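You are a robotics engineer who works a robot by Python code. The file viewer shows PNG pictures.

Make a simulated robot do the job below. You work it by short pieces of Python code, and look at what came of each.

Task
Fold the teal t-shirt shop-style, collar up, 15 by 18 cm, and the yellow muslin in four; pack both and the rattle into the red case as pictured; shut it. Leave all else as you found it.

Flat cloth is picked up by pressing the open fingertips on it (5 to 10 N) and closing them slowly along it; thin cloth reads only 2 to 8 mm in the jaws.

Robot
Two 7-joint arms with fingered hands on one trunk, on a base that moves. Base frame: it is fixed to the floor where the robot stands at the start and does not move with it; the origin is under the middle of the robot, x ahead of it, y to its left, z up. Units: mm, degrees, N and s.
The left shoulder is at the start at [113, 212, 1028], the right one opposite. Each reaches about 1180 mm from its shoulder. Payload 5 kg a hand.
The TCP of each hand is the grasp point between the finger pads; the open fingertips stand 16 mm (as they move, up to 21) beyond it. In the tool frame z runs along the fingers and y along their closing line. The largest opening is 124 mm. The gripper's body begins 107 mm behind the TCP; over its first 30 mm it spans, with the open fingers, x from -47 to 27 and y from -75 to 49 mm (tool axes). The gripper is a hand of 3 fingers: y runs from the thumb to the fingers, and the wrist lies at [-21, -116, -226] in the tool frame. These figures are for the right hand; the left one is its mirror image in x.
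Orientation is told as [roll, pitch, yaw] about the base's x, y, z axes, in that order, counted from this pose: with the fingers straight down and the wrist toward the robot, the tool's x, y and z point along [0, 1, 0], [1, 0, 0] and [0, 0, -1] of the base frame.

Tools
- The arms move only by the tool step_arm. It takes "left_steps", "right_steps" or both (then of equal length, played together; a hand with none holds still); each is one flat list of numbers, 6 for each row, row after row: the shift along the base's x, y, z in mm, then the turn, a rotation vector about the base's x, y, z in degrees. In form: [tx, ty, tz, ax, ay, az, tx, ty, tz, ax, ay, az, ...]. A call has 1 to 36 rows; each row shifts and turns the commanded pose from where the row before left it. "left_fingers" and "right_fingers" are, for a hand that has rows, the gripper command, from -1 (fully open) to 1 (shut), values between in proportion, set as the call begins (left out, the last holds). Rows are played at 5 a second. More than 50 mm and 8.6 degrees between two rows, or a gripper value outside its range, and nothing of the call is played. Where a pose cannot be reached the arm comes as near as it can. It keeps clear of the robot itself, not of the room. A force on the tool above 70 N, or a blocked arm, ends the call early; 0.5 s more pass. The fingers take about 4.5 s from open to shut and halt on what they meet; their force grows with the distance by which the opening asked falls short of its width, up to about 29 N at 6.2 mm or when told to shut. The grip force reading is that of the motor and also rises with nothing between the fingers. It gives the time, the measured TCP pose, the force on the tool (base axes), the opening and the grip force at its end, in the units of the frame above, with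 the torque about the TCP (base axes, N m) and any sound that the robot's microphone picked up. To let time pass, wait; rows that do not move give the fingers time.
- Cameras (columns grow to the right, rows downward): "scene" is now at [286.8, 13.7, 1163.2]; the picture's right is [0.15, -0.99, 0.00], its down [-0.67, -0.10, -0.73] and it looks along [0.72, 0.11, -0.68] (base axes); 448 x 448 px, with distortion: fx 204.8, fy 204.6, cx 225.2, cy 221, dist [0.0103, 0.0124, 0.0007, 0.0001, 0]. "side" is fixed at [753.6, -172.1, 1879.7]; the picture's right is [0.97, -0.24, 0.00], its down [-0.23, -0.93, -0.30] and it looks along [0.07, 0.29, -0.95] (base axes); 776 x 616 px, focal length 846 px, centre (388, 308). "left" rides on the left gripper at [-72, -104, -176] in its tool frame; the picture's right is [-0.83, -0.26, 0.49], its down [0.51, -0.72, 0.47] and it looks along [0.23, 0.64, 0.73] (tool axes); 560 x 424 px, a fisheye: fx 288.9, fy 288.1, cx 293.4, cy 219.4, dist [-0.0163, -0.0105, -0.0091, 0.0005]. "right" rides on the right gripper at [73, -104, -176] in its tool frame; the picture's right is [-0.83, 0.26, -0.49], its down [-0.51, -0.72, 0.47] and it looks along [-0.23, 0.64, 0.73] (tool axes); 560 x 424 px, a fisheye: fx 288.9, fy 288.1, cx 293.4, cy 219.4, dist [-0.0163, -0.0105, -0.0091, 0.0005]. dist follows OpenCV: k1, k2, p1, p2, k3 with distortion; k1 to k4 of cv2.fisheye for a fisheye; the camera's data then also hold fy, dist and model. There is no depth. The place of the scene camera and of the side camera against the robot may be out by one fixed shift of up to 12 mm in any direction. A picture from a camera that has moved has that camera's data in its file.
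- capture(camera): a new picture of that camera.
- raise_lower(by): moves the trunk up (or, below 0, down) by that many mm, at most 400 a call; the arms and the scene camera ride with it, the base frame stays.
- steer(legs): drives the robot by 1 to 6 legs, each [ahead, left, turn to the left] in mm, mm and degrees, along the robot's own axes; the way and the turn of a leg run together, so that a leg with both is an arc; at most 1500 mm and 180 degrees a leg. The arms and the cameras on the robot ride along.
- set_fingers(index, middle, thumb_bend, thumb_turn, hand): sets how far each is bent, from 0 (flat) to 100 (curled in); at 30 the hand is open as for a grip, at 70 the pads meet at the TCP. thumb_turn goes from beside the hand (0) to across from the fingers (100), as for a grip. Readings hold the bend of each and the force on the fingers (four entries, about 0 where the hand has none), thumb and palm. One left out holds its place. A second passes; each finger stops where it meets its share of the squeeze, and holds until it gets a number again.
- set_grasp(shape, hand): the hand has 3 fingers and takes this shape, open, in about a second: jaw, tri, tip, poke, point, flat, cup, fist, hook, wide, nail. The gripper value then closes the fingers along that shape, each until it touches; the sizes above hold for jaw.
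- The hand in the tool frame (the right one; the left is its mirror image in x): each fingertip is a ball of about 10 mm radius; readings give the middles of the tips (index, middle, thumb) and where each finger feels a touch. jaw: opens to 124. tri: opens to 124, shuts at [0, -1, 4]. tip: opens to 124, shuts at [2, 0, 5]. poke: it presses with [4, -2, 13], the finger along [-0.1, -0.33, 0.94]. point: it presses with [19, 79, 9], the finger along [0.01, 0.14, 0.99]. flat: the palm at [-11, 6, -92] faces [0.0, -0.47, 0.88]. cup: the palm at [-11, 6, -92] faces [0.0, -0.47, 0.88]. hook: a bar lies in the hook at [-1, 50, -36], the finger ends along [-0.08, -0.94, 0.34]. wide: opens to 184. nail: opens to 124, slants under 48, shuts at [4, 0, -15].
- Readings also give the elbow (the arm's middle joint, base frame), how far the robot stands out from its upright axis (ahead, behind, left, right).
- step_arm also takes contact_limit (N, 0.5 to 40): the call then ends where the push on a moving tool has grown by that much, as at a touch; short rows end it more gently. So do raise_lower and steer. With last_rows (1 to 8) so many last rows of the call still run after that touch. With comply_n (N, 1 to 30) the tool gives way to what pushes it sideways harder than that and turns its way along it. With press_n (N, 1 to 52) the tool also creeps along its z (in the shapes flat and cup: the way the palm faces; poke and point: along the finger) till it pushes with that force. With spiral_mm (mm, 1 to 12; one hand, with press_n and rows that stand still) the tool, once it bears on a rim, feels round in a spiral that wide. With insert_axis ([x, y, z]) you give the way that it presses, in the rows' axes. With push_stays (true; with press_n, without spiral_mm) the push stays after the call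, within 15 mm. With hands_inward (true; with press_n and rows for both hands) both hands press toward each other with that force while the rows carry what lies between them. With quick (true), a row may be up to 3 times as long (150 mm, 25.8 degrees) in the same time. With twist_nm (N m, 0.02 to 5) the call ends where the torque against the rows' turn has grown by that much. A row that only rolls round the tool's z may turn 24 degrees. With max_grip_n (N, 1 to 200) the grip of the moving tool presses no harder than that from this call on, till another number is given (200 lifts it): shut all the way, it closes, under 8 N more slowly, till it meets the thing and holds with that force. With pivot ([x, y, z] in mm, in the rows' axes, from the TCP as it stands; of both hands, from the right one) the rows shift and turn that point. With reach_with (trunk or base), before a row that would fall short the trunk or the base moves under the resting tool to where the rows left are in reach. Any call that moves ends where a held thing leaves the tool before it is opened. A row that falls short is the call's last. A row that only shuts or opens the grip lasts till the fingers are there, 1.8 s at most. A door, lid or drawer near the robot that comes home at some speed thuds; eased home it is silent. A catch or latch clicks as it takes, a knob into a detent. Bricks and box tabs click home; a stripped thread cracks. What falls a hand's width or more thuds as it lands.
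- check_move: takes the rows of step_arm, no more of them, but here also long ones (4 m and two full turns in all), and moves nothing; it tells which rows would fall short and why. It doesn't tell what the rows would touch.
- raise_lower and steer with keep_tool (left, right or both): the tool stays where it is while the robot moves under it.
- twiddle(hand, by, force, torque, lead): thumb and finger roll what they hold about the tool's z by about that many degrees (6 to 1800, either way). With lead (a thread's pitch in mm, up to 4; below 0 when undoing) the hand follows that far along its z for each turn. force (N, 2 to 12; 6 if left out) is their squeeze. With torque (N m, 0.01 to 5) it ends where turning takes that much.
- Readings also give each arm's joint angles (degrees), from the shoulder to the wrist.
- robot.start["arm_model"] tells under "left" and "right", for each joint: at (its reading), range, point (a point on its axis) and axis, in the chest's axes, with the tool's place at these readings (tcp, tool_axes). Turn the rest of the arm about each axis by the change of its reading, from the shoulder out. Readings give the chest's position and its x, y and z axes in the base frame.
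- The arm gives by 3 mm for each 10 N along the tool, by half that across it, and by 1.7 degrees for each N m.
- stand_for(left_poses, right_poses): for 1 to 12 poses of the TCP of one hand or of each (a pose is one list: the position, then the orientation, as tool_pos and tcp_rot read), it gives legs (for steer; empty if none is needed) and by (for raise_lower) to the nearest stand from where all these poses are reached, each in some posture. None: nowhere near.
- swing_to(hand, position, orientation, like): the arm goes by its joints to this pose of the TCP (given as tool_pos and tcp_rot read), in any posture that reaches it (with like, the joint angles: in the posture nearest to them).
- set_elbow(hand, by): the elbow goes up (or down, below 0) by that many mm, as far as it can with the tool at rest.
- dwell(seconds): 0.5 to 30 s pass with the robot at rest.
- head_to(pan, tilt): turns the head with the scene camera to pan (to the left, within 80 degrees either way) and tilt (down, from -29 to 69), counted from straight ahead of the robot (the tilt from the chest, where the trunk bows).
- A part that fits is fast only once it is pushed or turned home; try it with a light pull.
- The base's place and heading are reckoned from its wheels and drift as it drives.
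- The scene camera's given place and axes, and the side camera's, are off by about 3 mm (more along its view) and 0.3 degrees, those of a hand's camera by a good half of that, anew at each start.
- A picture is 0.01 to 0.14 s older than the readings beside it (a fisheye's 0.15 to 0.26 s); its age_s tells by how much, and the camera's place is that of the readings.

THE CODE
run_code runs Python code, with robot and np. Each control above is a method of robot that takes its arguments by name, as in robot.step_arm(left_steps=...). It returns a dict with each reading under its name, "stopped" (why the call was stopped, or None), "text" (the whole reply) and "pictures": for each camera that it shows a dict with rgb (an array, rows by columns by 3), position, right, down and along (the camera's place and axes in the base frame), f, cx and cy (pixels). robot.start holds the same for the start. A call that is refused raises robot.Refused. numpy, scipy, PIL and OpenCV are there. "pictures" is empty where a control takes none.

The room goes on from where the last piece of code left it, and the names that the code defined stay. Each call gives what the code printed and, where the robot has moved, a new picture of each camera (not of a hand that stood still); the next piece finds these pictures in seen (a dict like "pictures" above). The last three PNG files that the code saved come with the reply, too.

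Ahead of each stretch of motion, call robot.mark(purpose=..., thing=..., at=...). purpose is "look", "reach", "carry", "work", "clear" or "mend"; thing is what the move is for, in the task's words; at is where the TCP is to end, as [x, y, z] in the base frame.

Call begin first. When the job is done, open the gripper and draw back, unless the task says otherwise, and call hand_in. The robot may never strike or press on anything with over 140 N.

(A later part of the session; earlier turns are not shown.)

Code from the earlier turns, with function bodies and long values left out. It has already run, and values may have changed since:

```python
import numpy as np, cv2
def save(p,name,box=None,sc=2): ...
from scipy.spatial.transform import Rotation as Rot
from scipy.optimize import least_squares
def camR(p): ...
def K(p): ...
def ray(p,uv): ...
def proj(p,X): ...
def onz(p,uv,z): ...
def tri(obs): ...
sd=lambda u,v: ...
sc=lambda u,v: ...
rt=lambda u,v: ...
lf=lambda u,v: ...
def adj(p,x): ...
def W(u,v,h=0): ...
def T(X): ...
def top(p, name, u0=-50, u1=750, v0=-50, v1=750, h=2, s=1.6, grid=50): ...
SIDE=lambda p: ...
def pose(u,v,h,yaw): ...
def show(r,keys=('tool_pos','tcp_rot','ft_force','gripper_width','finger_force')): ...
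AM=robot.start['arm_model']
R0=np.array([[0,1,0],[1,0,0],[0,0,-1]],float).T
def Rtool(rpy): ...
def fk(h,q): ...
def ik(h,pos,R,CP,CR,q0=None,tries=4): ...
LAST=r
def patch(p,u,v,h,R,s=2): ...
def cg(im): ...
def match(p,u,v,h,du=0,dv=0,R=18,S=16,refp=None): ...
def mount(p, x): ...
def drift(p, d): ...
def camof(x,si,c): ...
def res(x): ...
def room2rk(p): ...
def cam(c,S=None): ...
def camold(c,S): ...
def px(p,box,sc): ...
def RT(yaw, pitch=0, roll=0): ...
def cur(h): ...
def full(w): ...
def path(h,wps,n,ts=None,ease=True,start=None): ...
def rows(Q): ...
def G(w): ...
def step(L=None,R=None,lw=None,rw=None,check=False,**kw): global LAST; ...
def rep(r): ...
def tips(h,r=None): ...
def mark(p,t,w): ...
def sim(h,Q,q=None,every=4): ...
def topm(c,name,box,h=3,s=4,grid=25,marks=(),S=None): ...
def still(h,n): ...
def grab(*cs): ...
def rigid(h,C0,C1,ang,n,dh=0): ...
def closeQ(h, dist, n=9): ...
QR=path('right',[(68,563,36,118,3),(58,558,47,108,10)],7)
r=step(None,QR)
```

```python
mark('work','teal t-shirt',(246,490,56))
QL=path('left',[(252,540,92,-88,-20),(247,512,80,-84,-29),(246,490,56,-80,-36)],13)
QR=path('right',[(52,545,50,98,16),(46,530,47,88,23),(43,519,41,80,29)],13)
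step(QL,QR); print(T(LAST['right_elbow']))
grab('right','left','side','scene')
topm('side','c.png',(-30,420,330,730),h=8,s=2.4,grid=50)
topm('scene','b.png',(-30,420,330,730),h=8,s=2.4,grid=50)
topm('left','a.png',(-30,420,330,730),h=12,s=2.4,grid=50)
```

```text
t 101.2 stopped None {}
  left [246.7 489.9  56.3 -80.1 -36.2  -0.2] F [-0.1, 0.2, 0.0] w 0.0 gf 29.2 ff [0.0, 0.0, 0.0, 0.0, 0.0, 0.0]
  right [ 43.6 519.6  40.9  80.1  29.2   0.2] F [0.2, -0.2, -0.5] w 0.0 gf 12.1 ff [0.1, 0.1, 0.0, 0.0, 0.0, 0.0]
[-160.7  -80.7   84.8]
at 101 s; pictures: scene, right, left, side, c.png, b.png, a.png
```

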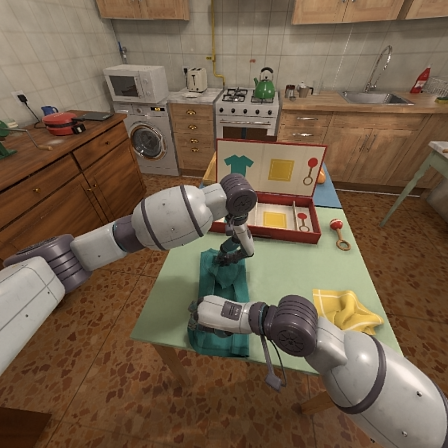

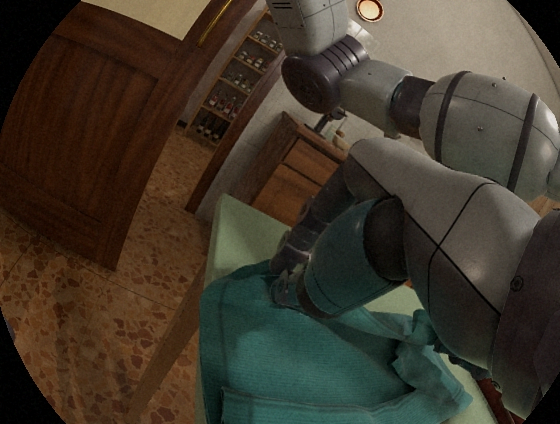

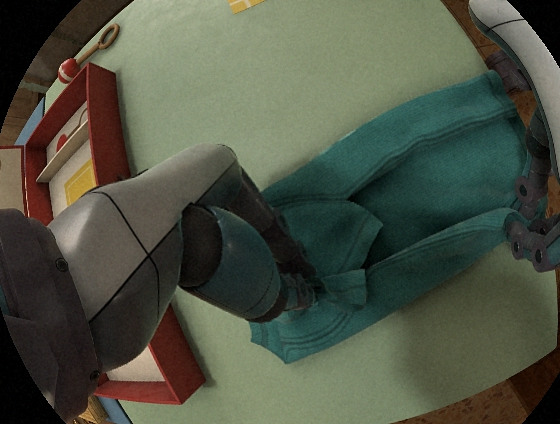

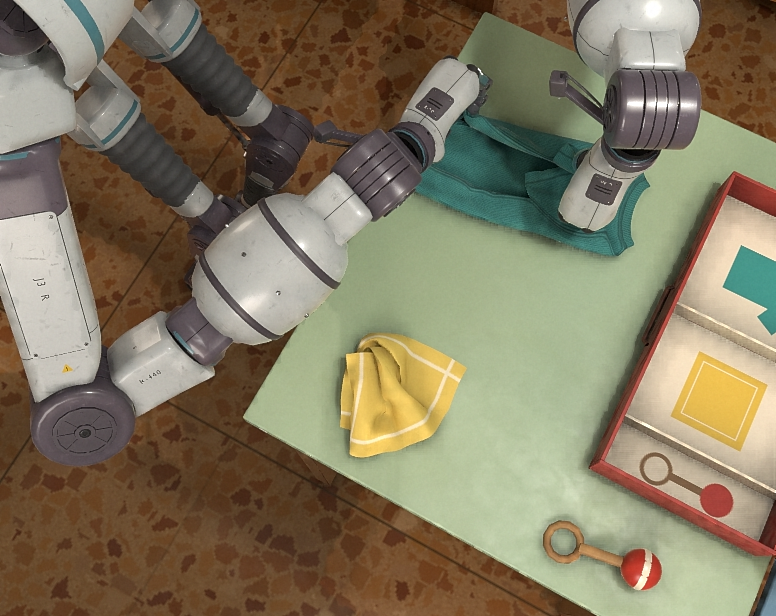

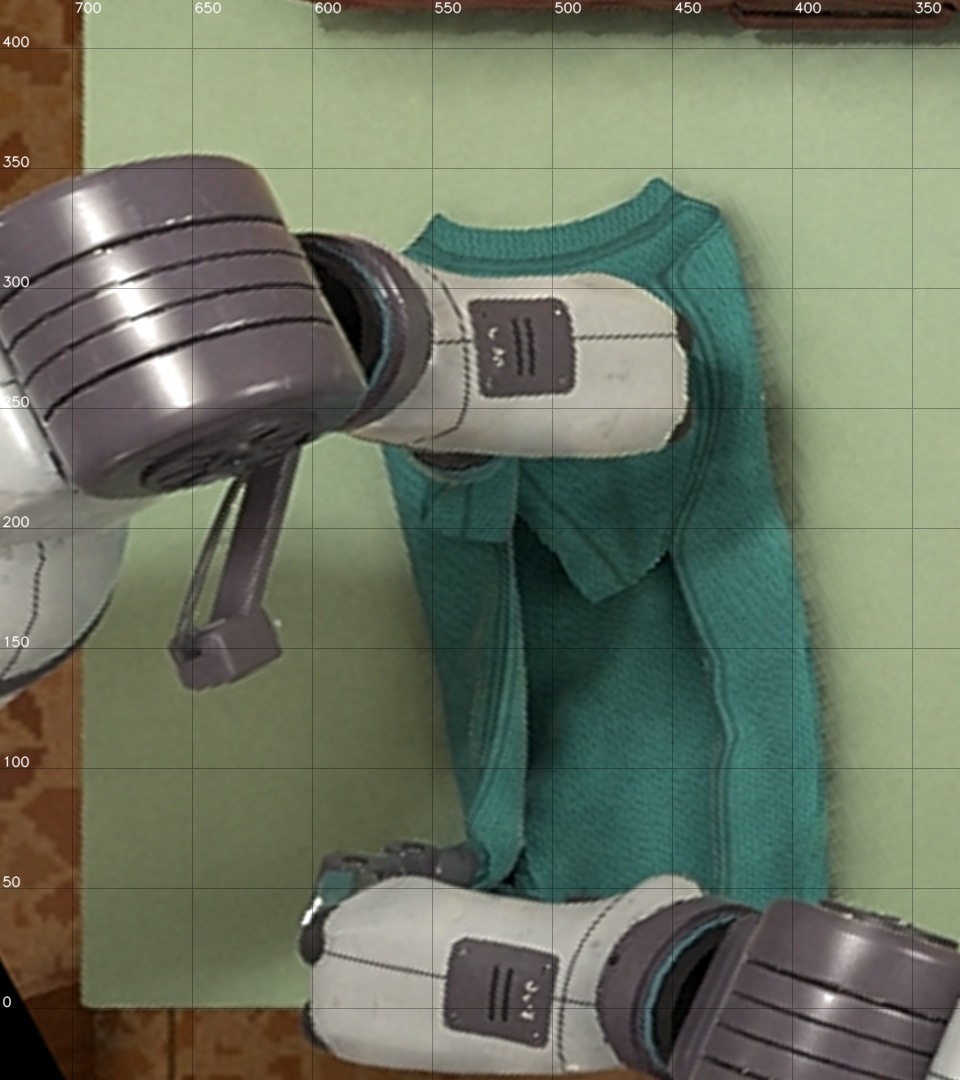

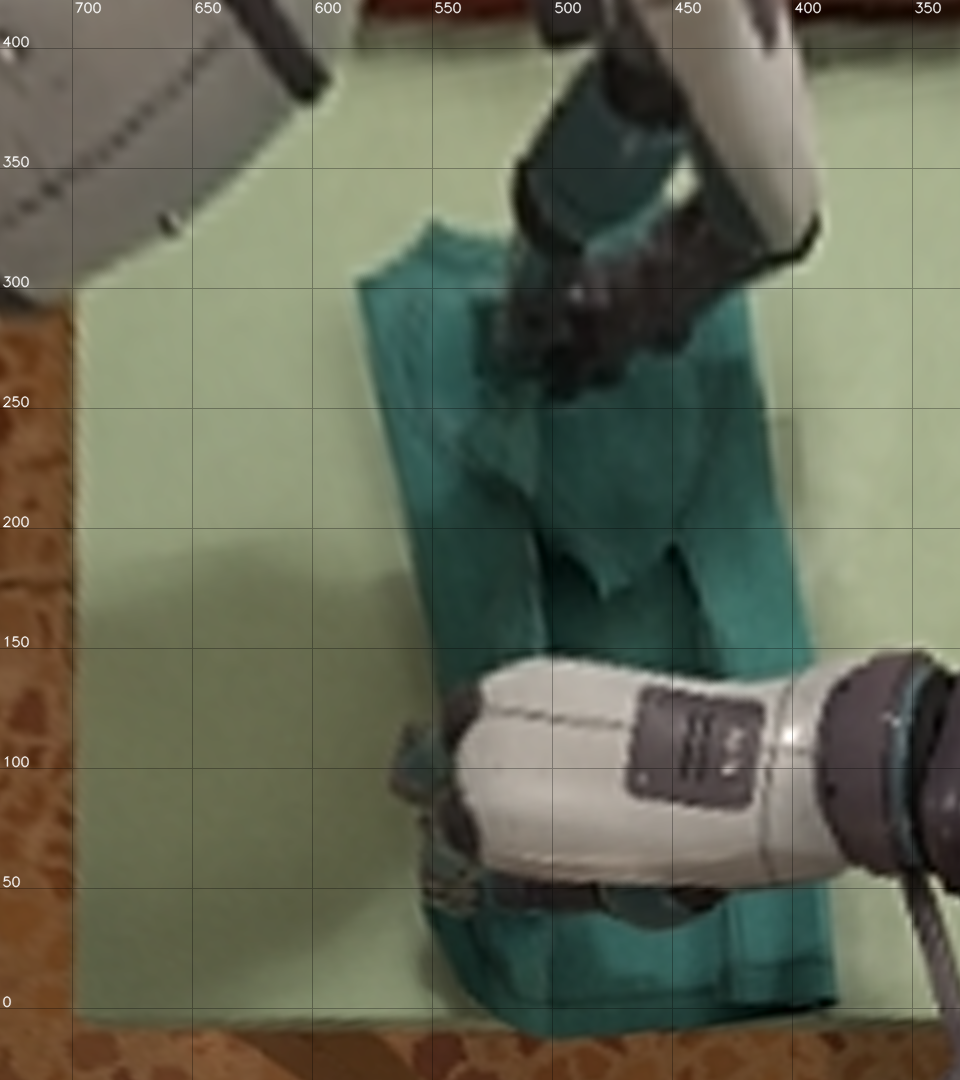

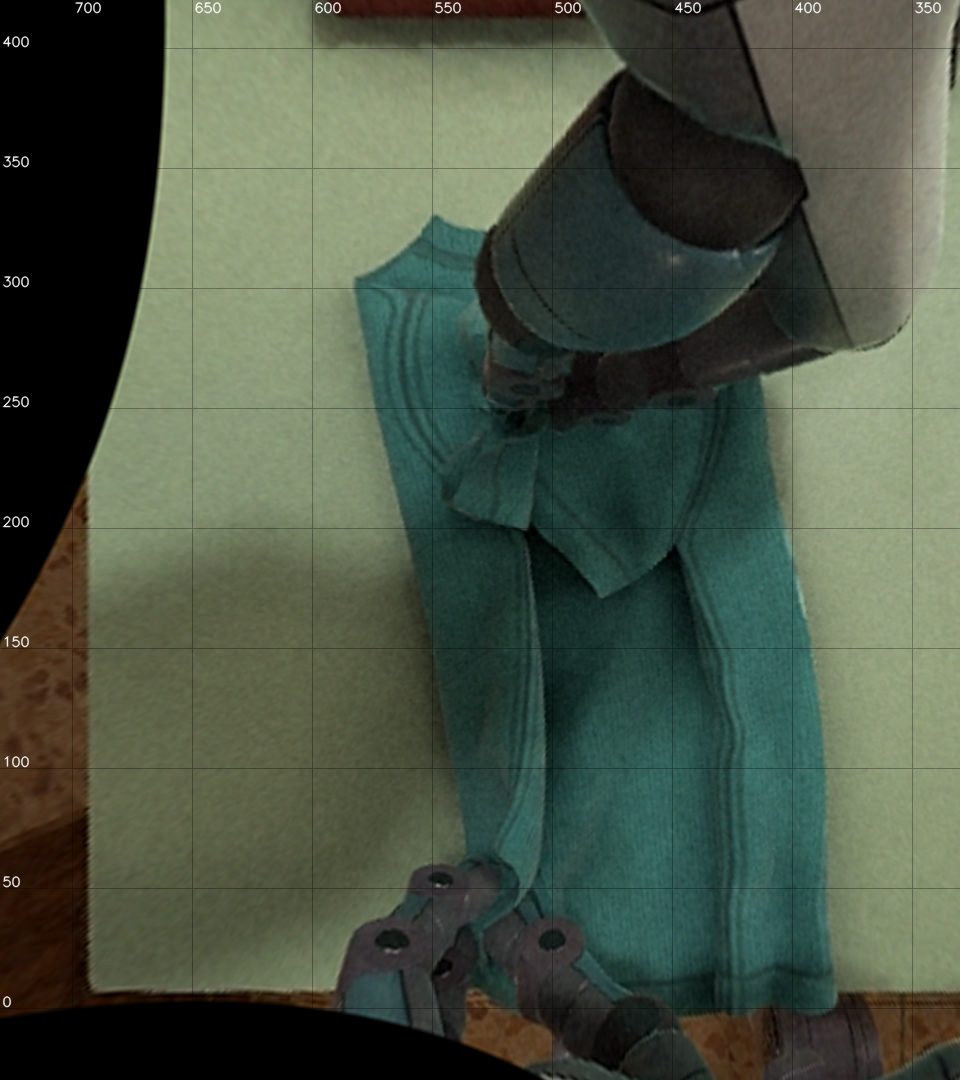

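```python
save(seen['left'],'a.png',(400,110,560,290),6)
save(seen['right'],'b.png',(180,220,480,424),4)
save(seen['side'],'c.png',(420,50,660,270),5)
print(tips('right'),tips('left'))
```

```text
[[ 36.8 530.6  39.5]
 [ 60.  524.   38.2]
 [ 42.2 512.2  31.4]] [[239.4 488.   48.8]
 [261.6 494.8  51. ]
 [245.9 502.3  59.1]]
at 101 s; pictures: a.png, b.png, c.png
```

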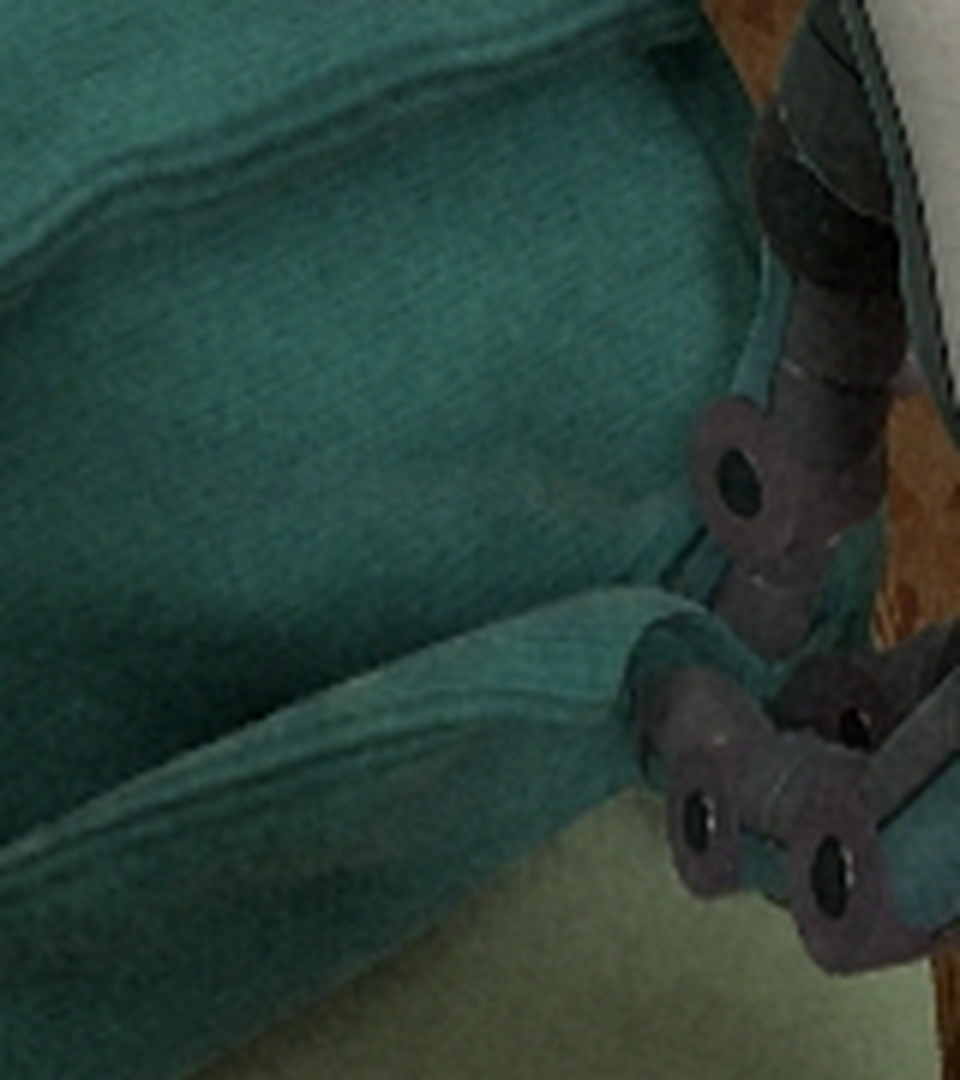

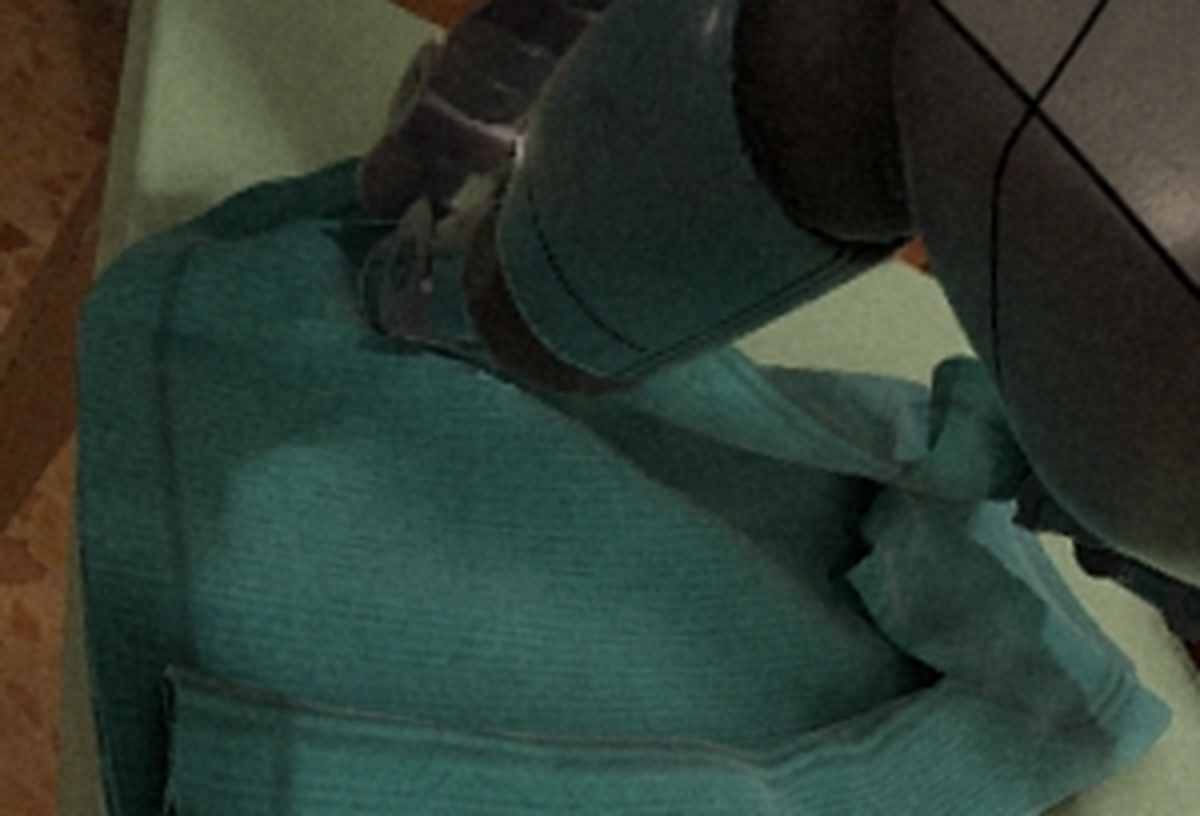

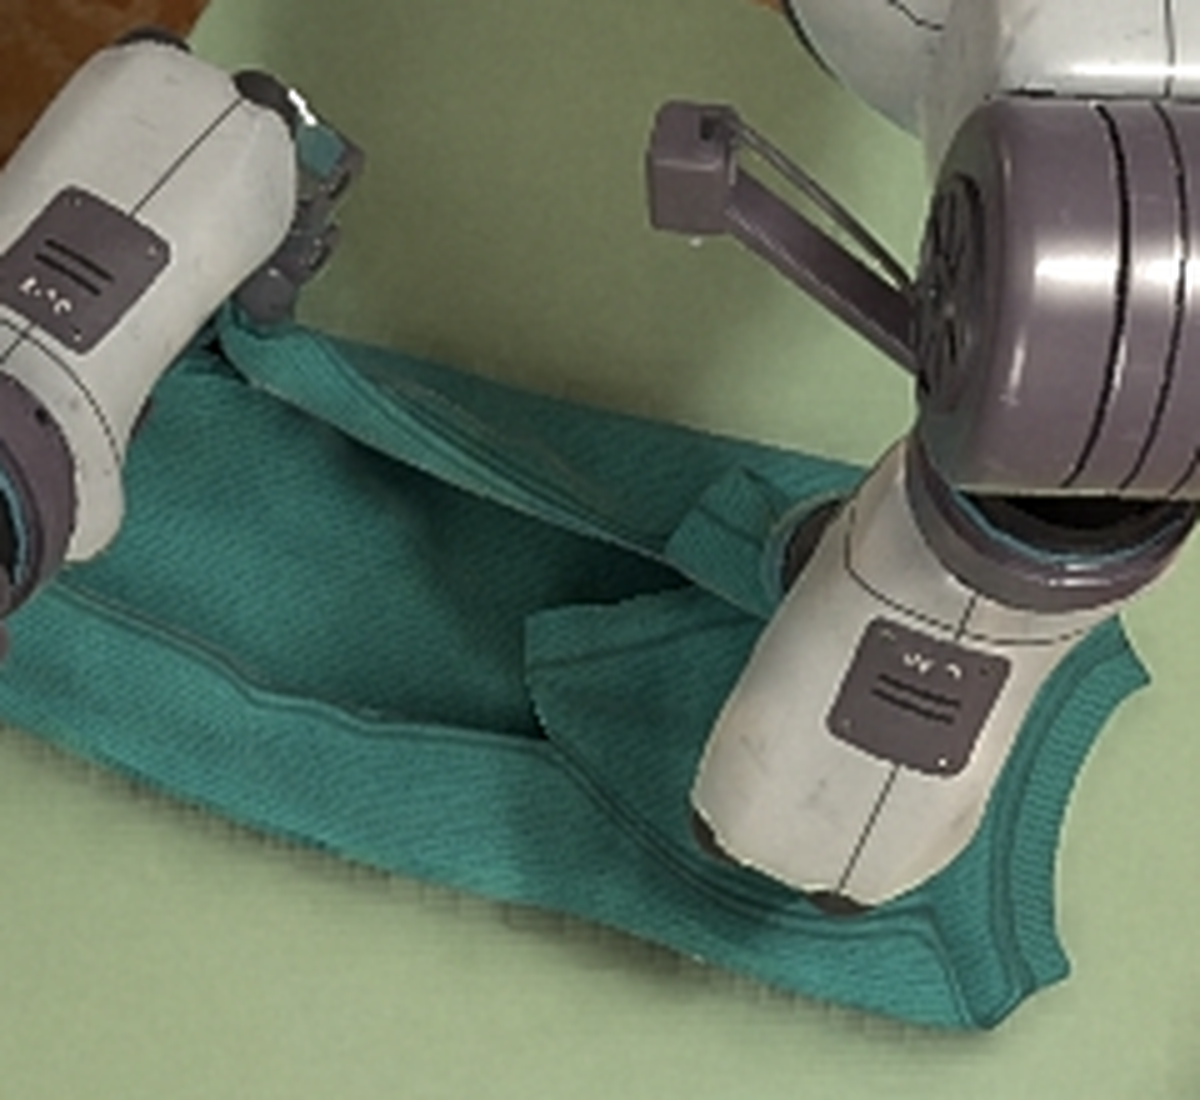

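```python
mark('mend','teal t-shirt',(95,520,85))
QR=path('right',[(50,524,30,92,12)],6); step(None,QR)
QR=path('right',[(50,524,31,92,10),(52,523,50,92,6),(66,520,85,92,2)],11,ts=[.45,.72,1],ease=False); step(None,QR,rw=40)
grab('right','left','side','scene')
save(seen['left'],'a.png',(330,50,560,330),4)
save(seen['right'],'b.png',(130,170,480,424),3.4)
topm('left','c.png',(-30,420,330,730),h=8,s=2.4,grid=50)
```

```text
t 103.0 stopped None {}
  left [246.2 489.9  55.9 -80.1 -36.1  -0.1] F [-0.1, 0.2, -0.3] w 0.0 gf 28.9 ff [0.0, 0.0, 0.1, 0.0, 0.0, 0.0]
  right [ 48.9 524.5  30.2  91.9  11.9   0.2] F [0.0, 0.0, -0.2] w 0.0 gf 11.7 ff [0.0, 0.0, 0.0, 0.0, 0.1, 0.1]
t 105.6 stopped None {}
  left [246.1 490.2  55.8 -80.2 -36.1  -0.1] F [-0.2, 0.2, -0.1] w 0.0 gf 29.1 ff [0.0, 0.1, 0.1, 0.0, 0.1, 0.0]
  right [ 66.2 519.7  84.   91.9   2.4  -0.3] F [0.1, -0.1, -0.3] w 40.0 gf 0.0 ff [0.0, 0.1, 0.0, 0.0, 0.0, 0.1]
at 106 s; pictures: scene, right, side, a.png, b.png, c.png
```

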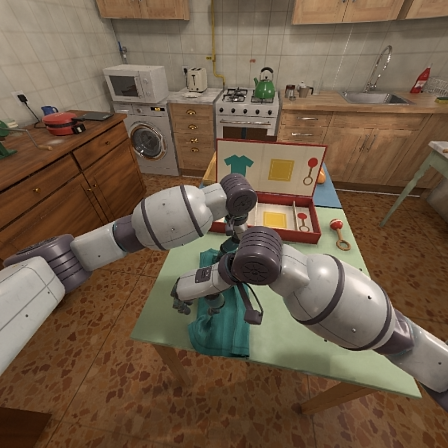

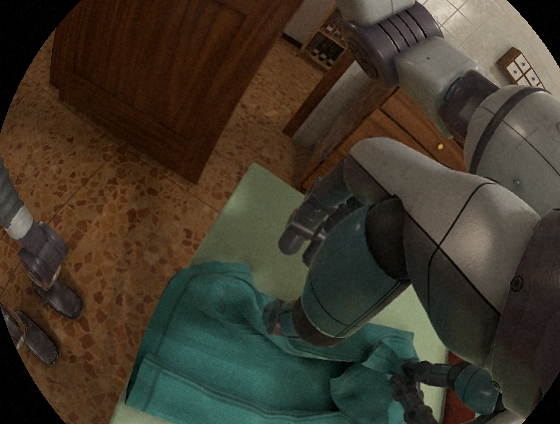

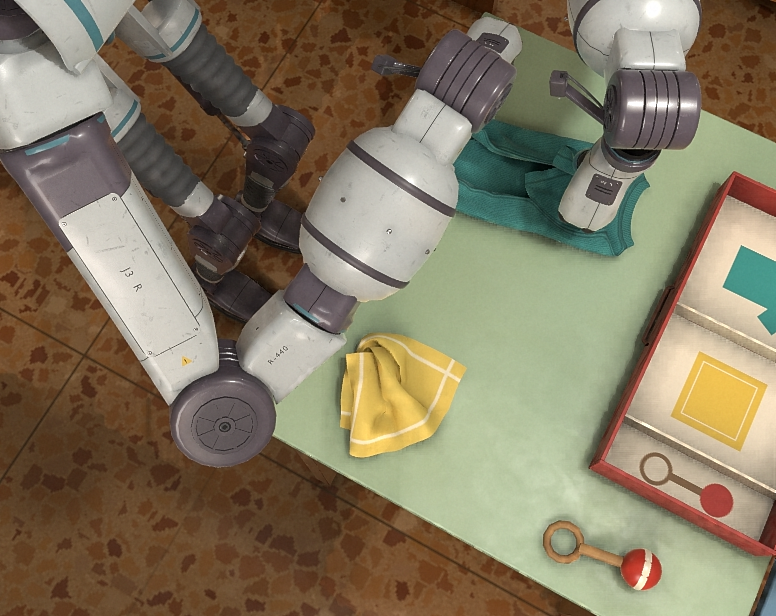

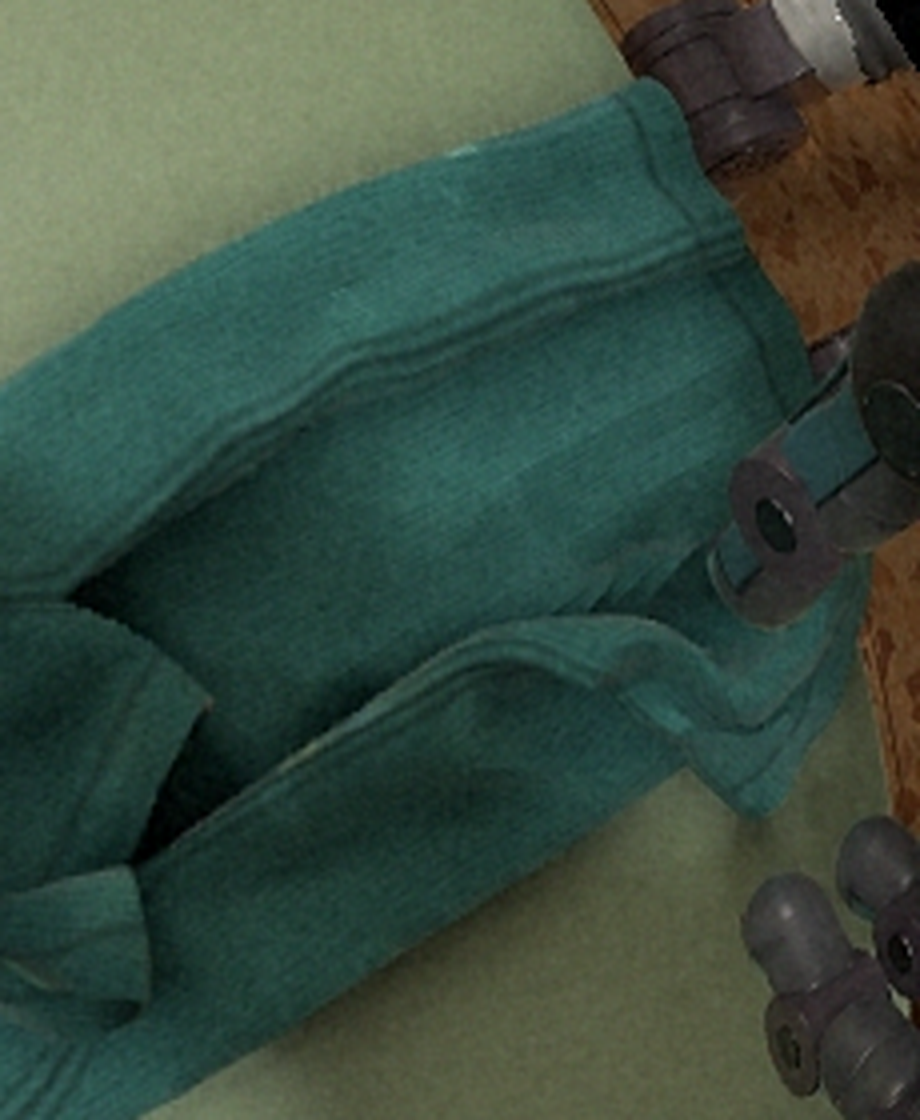

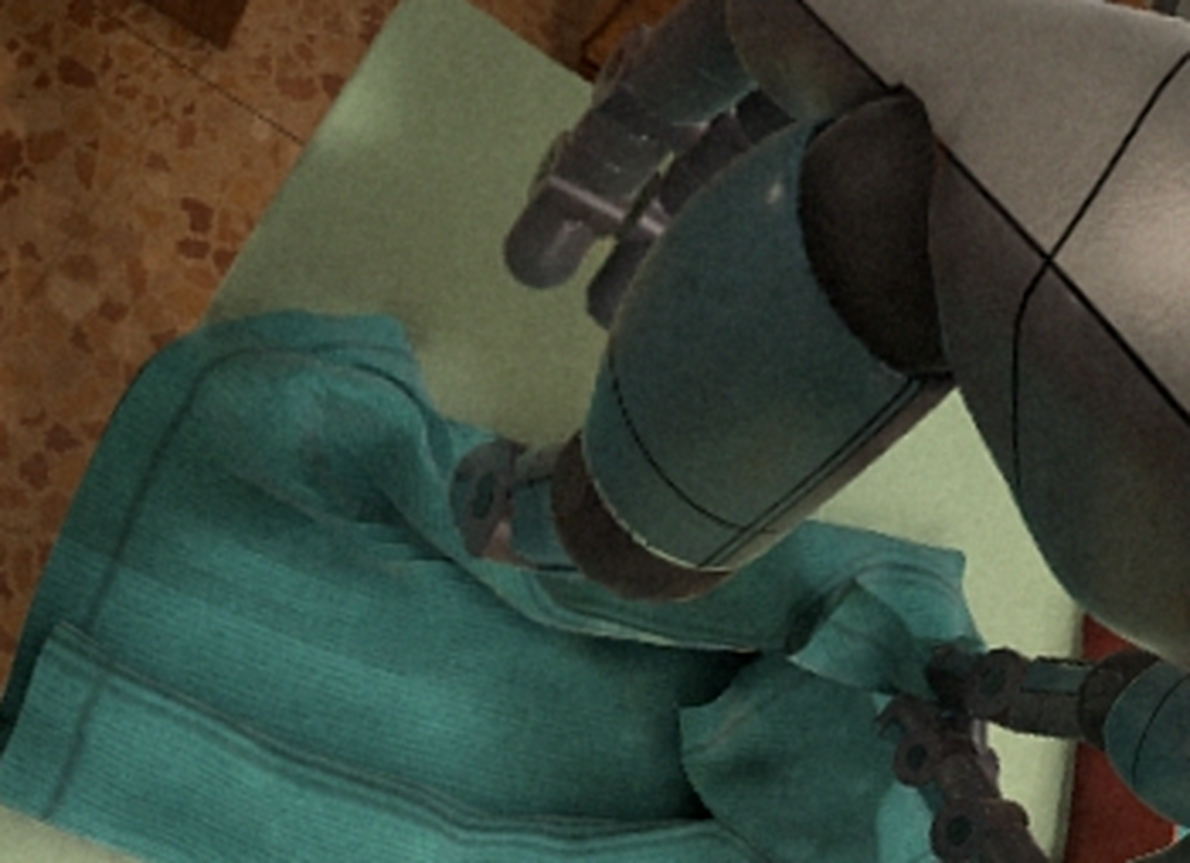

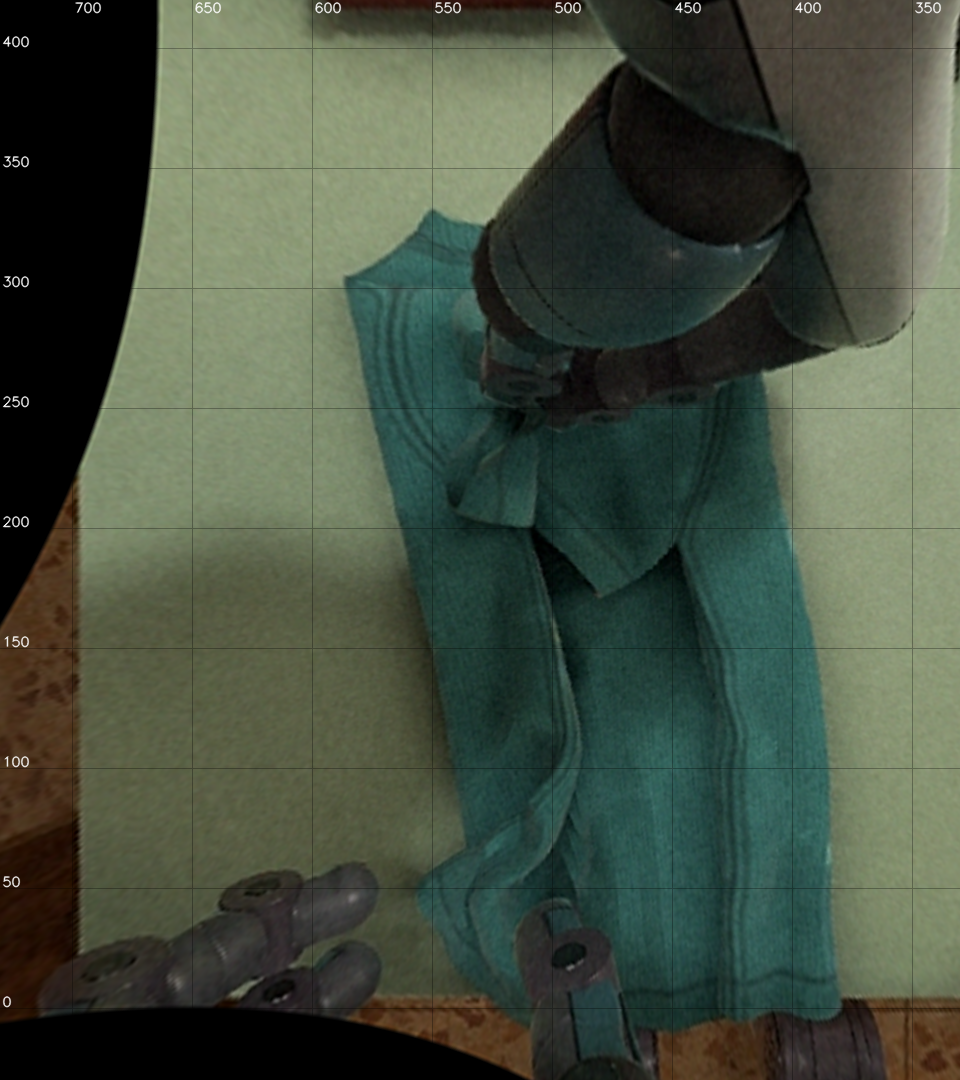

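```python
def hand_spheres(h,w):
    o=w/2+10; S=[]
    for x in(9,-16): S+=[(x,o,4,10),(x,o*.85+22,-15,12),(x,o*.55+42,-42,13),(x,o*.3+44,-75,12),(x,45,-105,17)]
    S+=[(0,-o,3,10),(0,-o*.9-16,-20,13),(0,-o*.6-34,-55,18),(0,-52,-95,24),(-5,15,-125,34),(-8,-25,-152,38),(-12,-62,-185,40),(73,-104,-176,27),(40,-105,-195,12)]
    S=np.array(S,float)
    if h=='left': S[:,0]*=-1
    return S
def armq(h,Q,q=None):
    CR=np.array(LAST['chest axes']).T; CP=np.array(LAST['chest position']); q=np.array(LAST[h+'_joint angles'] if q is None else q,float); rg=np.array(AM[h]['range']); out=[]
    for w in Q:
        pc=CR.T@(W(*w[:3])-CP); Rc=CR.T@RT(*w[3:]).as_matrix()@R0; q0=q.copy()
        def f(q):
            p,Rr,P=fk(h,q); return np.r_[p-pc,Rot.from_matrix(Rr@Rc.T).as_rotvec()*300,(q-q0)*.05]
        s=least_squares(f,np.clip(q,rg[:,0]+.1,rg[:,1]-.1),bounds=(rg[:,0],rg[:,1]),max_nfev=10); q=s.x
        out.append((q,T(fk(h,q)[2]@CR.T+CP),np.linalg.norm(s.fun[:6])))
    return out
def body(h,w6,P,w):
    S=hand_spheres(h,w); X=T(W(*w6[:3])+S[:,:3]@(RT(*w6[3:]).as_matrix()@R0).T); B=[np.c_[X,S[:,3]]]
    el,wr=P[3],P[5]; B.append([np.r_[P[6],48],np.r_[wr,68],np.r_[wr+(el-wr)*.22,50],np.r_[wr+(el-wr)*.43,78],np.r_[wr+(el-wr)*.7,50],np.r_[el,72]])
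    return np.vstack(B)
LID=[100.8]
def boxd(X,lo,hi): return np.linalg.norm(np.maximum(np.maximum(np.array(lo)-X,X-np.array(hi)),0),axis=1)
def envd(B):
    X,r=B[:,:3],B[:,3]; d={}
    arm=np.arange(len(B))>=14
    d['table']=np.where(arm,boxd(X,(0,0,-22),(660,700,0))-r,999)
    walls=[((417,156,0),(422,592,58)),((634,156,0),(640,592,58)),((417,156,0),(640,161,58)),((417,587,0),(640,592,58)),((417,394,0),(640,398,37)),((417,227,0),(640,231,37))]
    d['walls']=np.min([boxd(X,a,b) for a,b in walls],0)-r
    a=np.radians(LID[0]); e=np.array([-np.cos(a),0,np.sin(a)]); n=np.array([np.sin(a),0,np.cos(a)]); Y=X-[638,0,59]
    d['lid']=boxd(np.c_[Y@e,Y[:,1],Y@n],(0,156,0),(226,592,6))-r
    return {k:(round(float(v.min())),int(v.argmin())) for k,v in d.items()}
def clear(QL=None,QR=None,lw=38,rw=38,ql=None,qr=None,every=2):
    n=len(QL if QL is not None else QR)
    if QL is None: QL=still('left',n-1)
    if QR is None: QR=still('right',n-1)
    idx=sorted(set(list(range(0,n,every))+[n-1])); AL=armq('left',QL[idx],ql); AR=armq('right',QR[idx],qr); best={}
    for k,i in enumerate(idx):
        a=body('left',QL[i],AL[k][1],lw); b=body('right',QR[i],AR[k][1],rw)
        D=np.linalg.norm(a[:,None,:3]-b[None,:,:3],axis=2)-a[:,None,3]-b[None,:,3]; j=np.unravel_index(D.argmin(),D.shape)
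        e={'hands':(round(float(D.min())),tuple(map(int,j)))}; e.update({'L'+k_:v for k_,v in envd(a).items()}); e.update({'R'+k_:v for k_,v in envd(b).items()})
        e['Lik']=(-round(AL[k][2]),0); e['Rik']=(-round(AR[k][2]),0)
        for kk,v in e.items():
            if kk not in best or v[0]<best[kk][0]: best[kk]=v+(i,)
    print({k:v for k,v in best.items() if (v[0]<60 and 'ik' not in k) or v[0]<-1 or k=='hands'}); return AL[-1][0],AR[-1][0]
clear(still('left',1),still('right',1),0,40)
# known contact
clear(np.array([full((149,619,24,-80,1))]),np.array([full((179,478,32,99,-12))]),30,37)
QR1=path('right',[(98,512,62,76,-8),(118,499,33,62,-14)],8)
ql,qr=clear(None,QR1,0,40)
QL1=path('left',[(246,492,52,-82,-32),(248,505,66,-88,-26),(246,560,66,-94,-20),(238,577,43,-95,-20)],18,ts=[.25,.45,.75,1],ease=False)
QL2=path('left',[(232,470,44,-95,-20)],14,start=QL1[-1])
QL=np.r_[QL1,QL2[1:]]
clear(QL,np.array([QR1[-1]]*len(QL)),38,40,qr=qr)
```

```text
{'hands': (18, (17, 19), 0)}
{'hands': (-1, (2, 2), 0)}
{'hands': (-21, (17, 20), 8), 'Rtable': (54, 24, 8)}
{'hands': (-21, (17, 20), 0), 'Rtable': (54, 24, 0)}
at 106 s; pictures: none, as the robot has not moved
```

```python
QL1=path('left',[(246,492,52,-82,-32),(248,503,68,-92,-22),(244,556,66,-100,-15),(240,579,42,-100,-14)],20,ts=[.3,.5,.78,1],ease=False)
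QR1=path('right',[(66,519,84,91,2),(92,512,64,72,-4),(113,499,33,58,-10)],20,ts=[.45,.75,1],ease=False)
ql,qr=clear(QL1,QR1,38,40)
QL2=path('left',[(228,520,42,-100,-14),(222,468,43,-100,-14)],14,start=QL1[-1])
clear(QL2,np.array([QR1[-1]]*len(QL2)),38,40,ql=ql,qr=qr); print(qr)
def tipsat(h,w6,w): 
    S=hand_spheres(h,w)[[0,5,10],:3]; return T(W(*w6[:3])+S@(RT(*w6[3:]).as_matrix()@R0).T)
print(tipsat('left',QL1[-1],38),tipsat('left',QL2[-1],38),tipsat('right',QR1[-1],40))
```

```text
{'hands': (18, (17, 19), 0), 'Rtable': (40, 24, 20)}
{'hands': (13, (17, 15), 14), 'Rtable': (40, 24, 0)}
[ 63.3  23.6 -61.2 124.3  39.3 -89.5  19.2]
[[226.4 553.8  31.1]
 [251.  549.5  31.1]
 [245.  607.4  46.1]] [[208.4 442.8  32.1]
 [233.  438.5  32.1]
 [227.  496.4  47.1]] [[120.7 528.2  23.9]
 [141.9 515.   23.9]
 [ 97.1 473.5  35.3]]
at 106 s; pictures: none, as the robot has not moved
```

```python
mark('work','teal t-shirt',QL1[-1])
print(T(LAST['right_elbow']))
LAST=robot.set_elbow(hand='right',by=90); print(T(LAST['right_elbow']))
QL1=path('left',[(246,492,52,-82,-32),(248,503,68,-92,-22),(244,556,66,-100,-15),(241,577,52,-100,-14)],20,ts=[.3,.5,.78,1],ease=False)
QR1=path('right',[(66,519,84,91,2),(92,512,64,72,-4),(113,499,31,58,-10)],20,ts=[.45,.75,1],ease=False)
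clear(QL1,QR1,38,40)
step(QL1,QR1,lw=38)
step(None,still('right',6),press_n=5); print(tips('right'),tips('left'),T(LAST['right_elbow']))
grab('right','left','side','scene')
save(seen['left'],'a.png',(240,60,560,380),3.6)
save(seen['right'],'b.png',(130,100,480,424),3.4)
topm('side','c.png',(-30,420,330,730),h=8,s=2.4,grid=50)
```

```text
[ -1.7  -2.8 133.9]
[ 50.4 -37.3 219.8]
{'hands': (17, (17, 19), 0)}
t 111.4 stopped None {}
  left [241.2 576.9  51.9 -99.6 -13.9   0.1] F [-0.4, 0.0, -0.1] w 38.1 gf 0.1 ff [0.0, 0.1, 0.1, 0.0, 0.0, 0.0]
  right [112.8 499.4  30.5  58.   -9.9   0.4] F [-0.1, 0.0, -0.3] w 40.0 gf 0.0 ff [0.0, 0.0, 0.1, 0.0, 0.0, 0.0]
t 112.7 stopped None {}
  left [241.1 576.8  52.  -99.6 -14.    0.1] F [-0.4, 0.0, 0.0] w 38.1 gf 0.0 ff [0.0, 0.0, 0.0, 0.1, 0.1, 0.0]
  right [112.3 499.   26.7  58.1  -9.6   0.4] F [0.3, 0.2, 4.5] w 41.0 gf 0.0 ff [0.0, 0.1, 0.0, 0.0, 0.0, 0.0]
[[120.8 526.6  16.5]
 [140.2 515.1  17.3]
 [ 95.9 472.7  28.7]] [[228.4 552.1  39.8]
 [252.3 547.7  40.2]
 [245.8 606.3  55.8]] [ 43.2 -10.9 186.8]
at 113 s; pictures: scene, right, left, side, a.png, b.png, c.png
```

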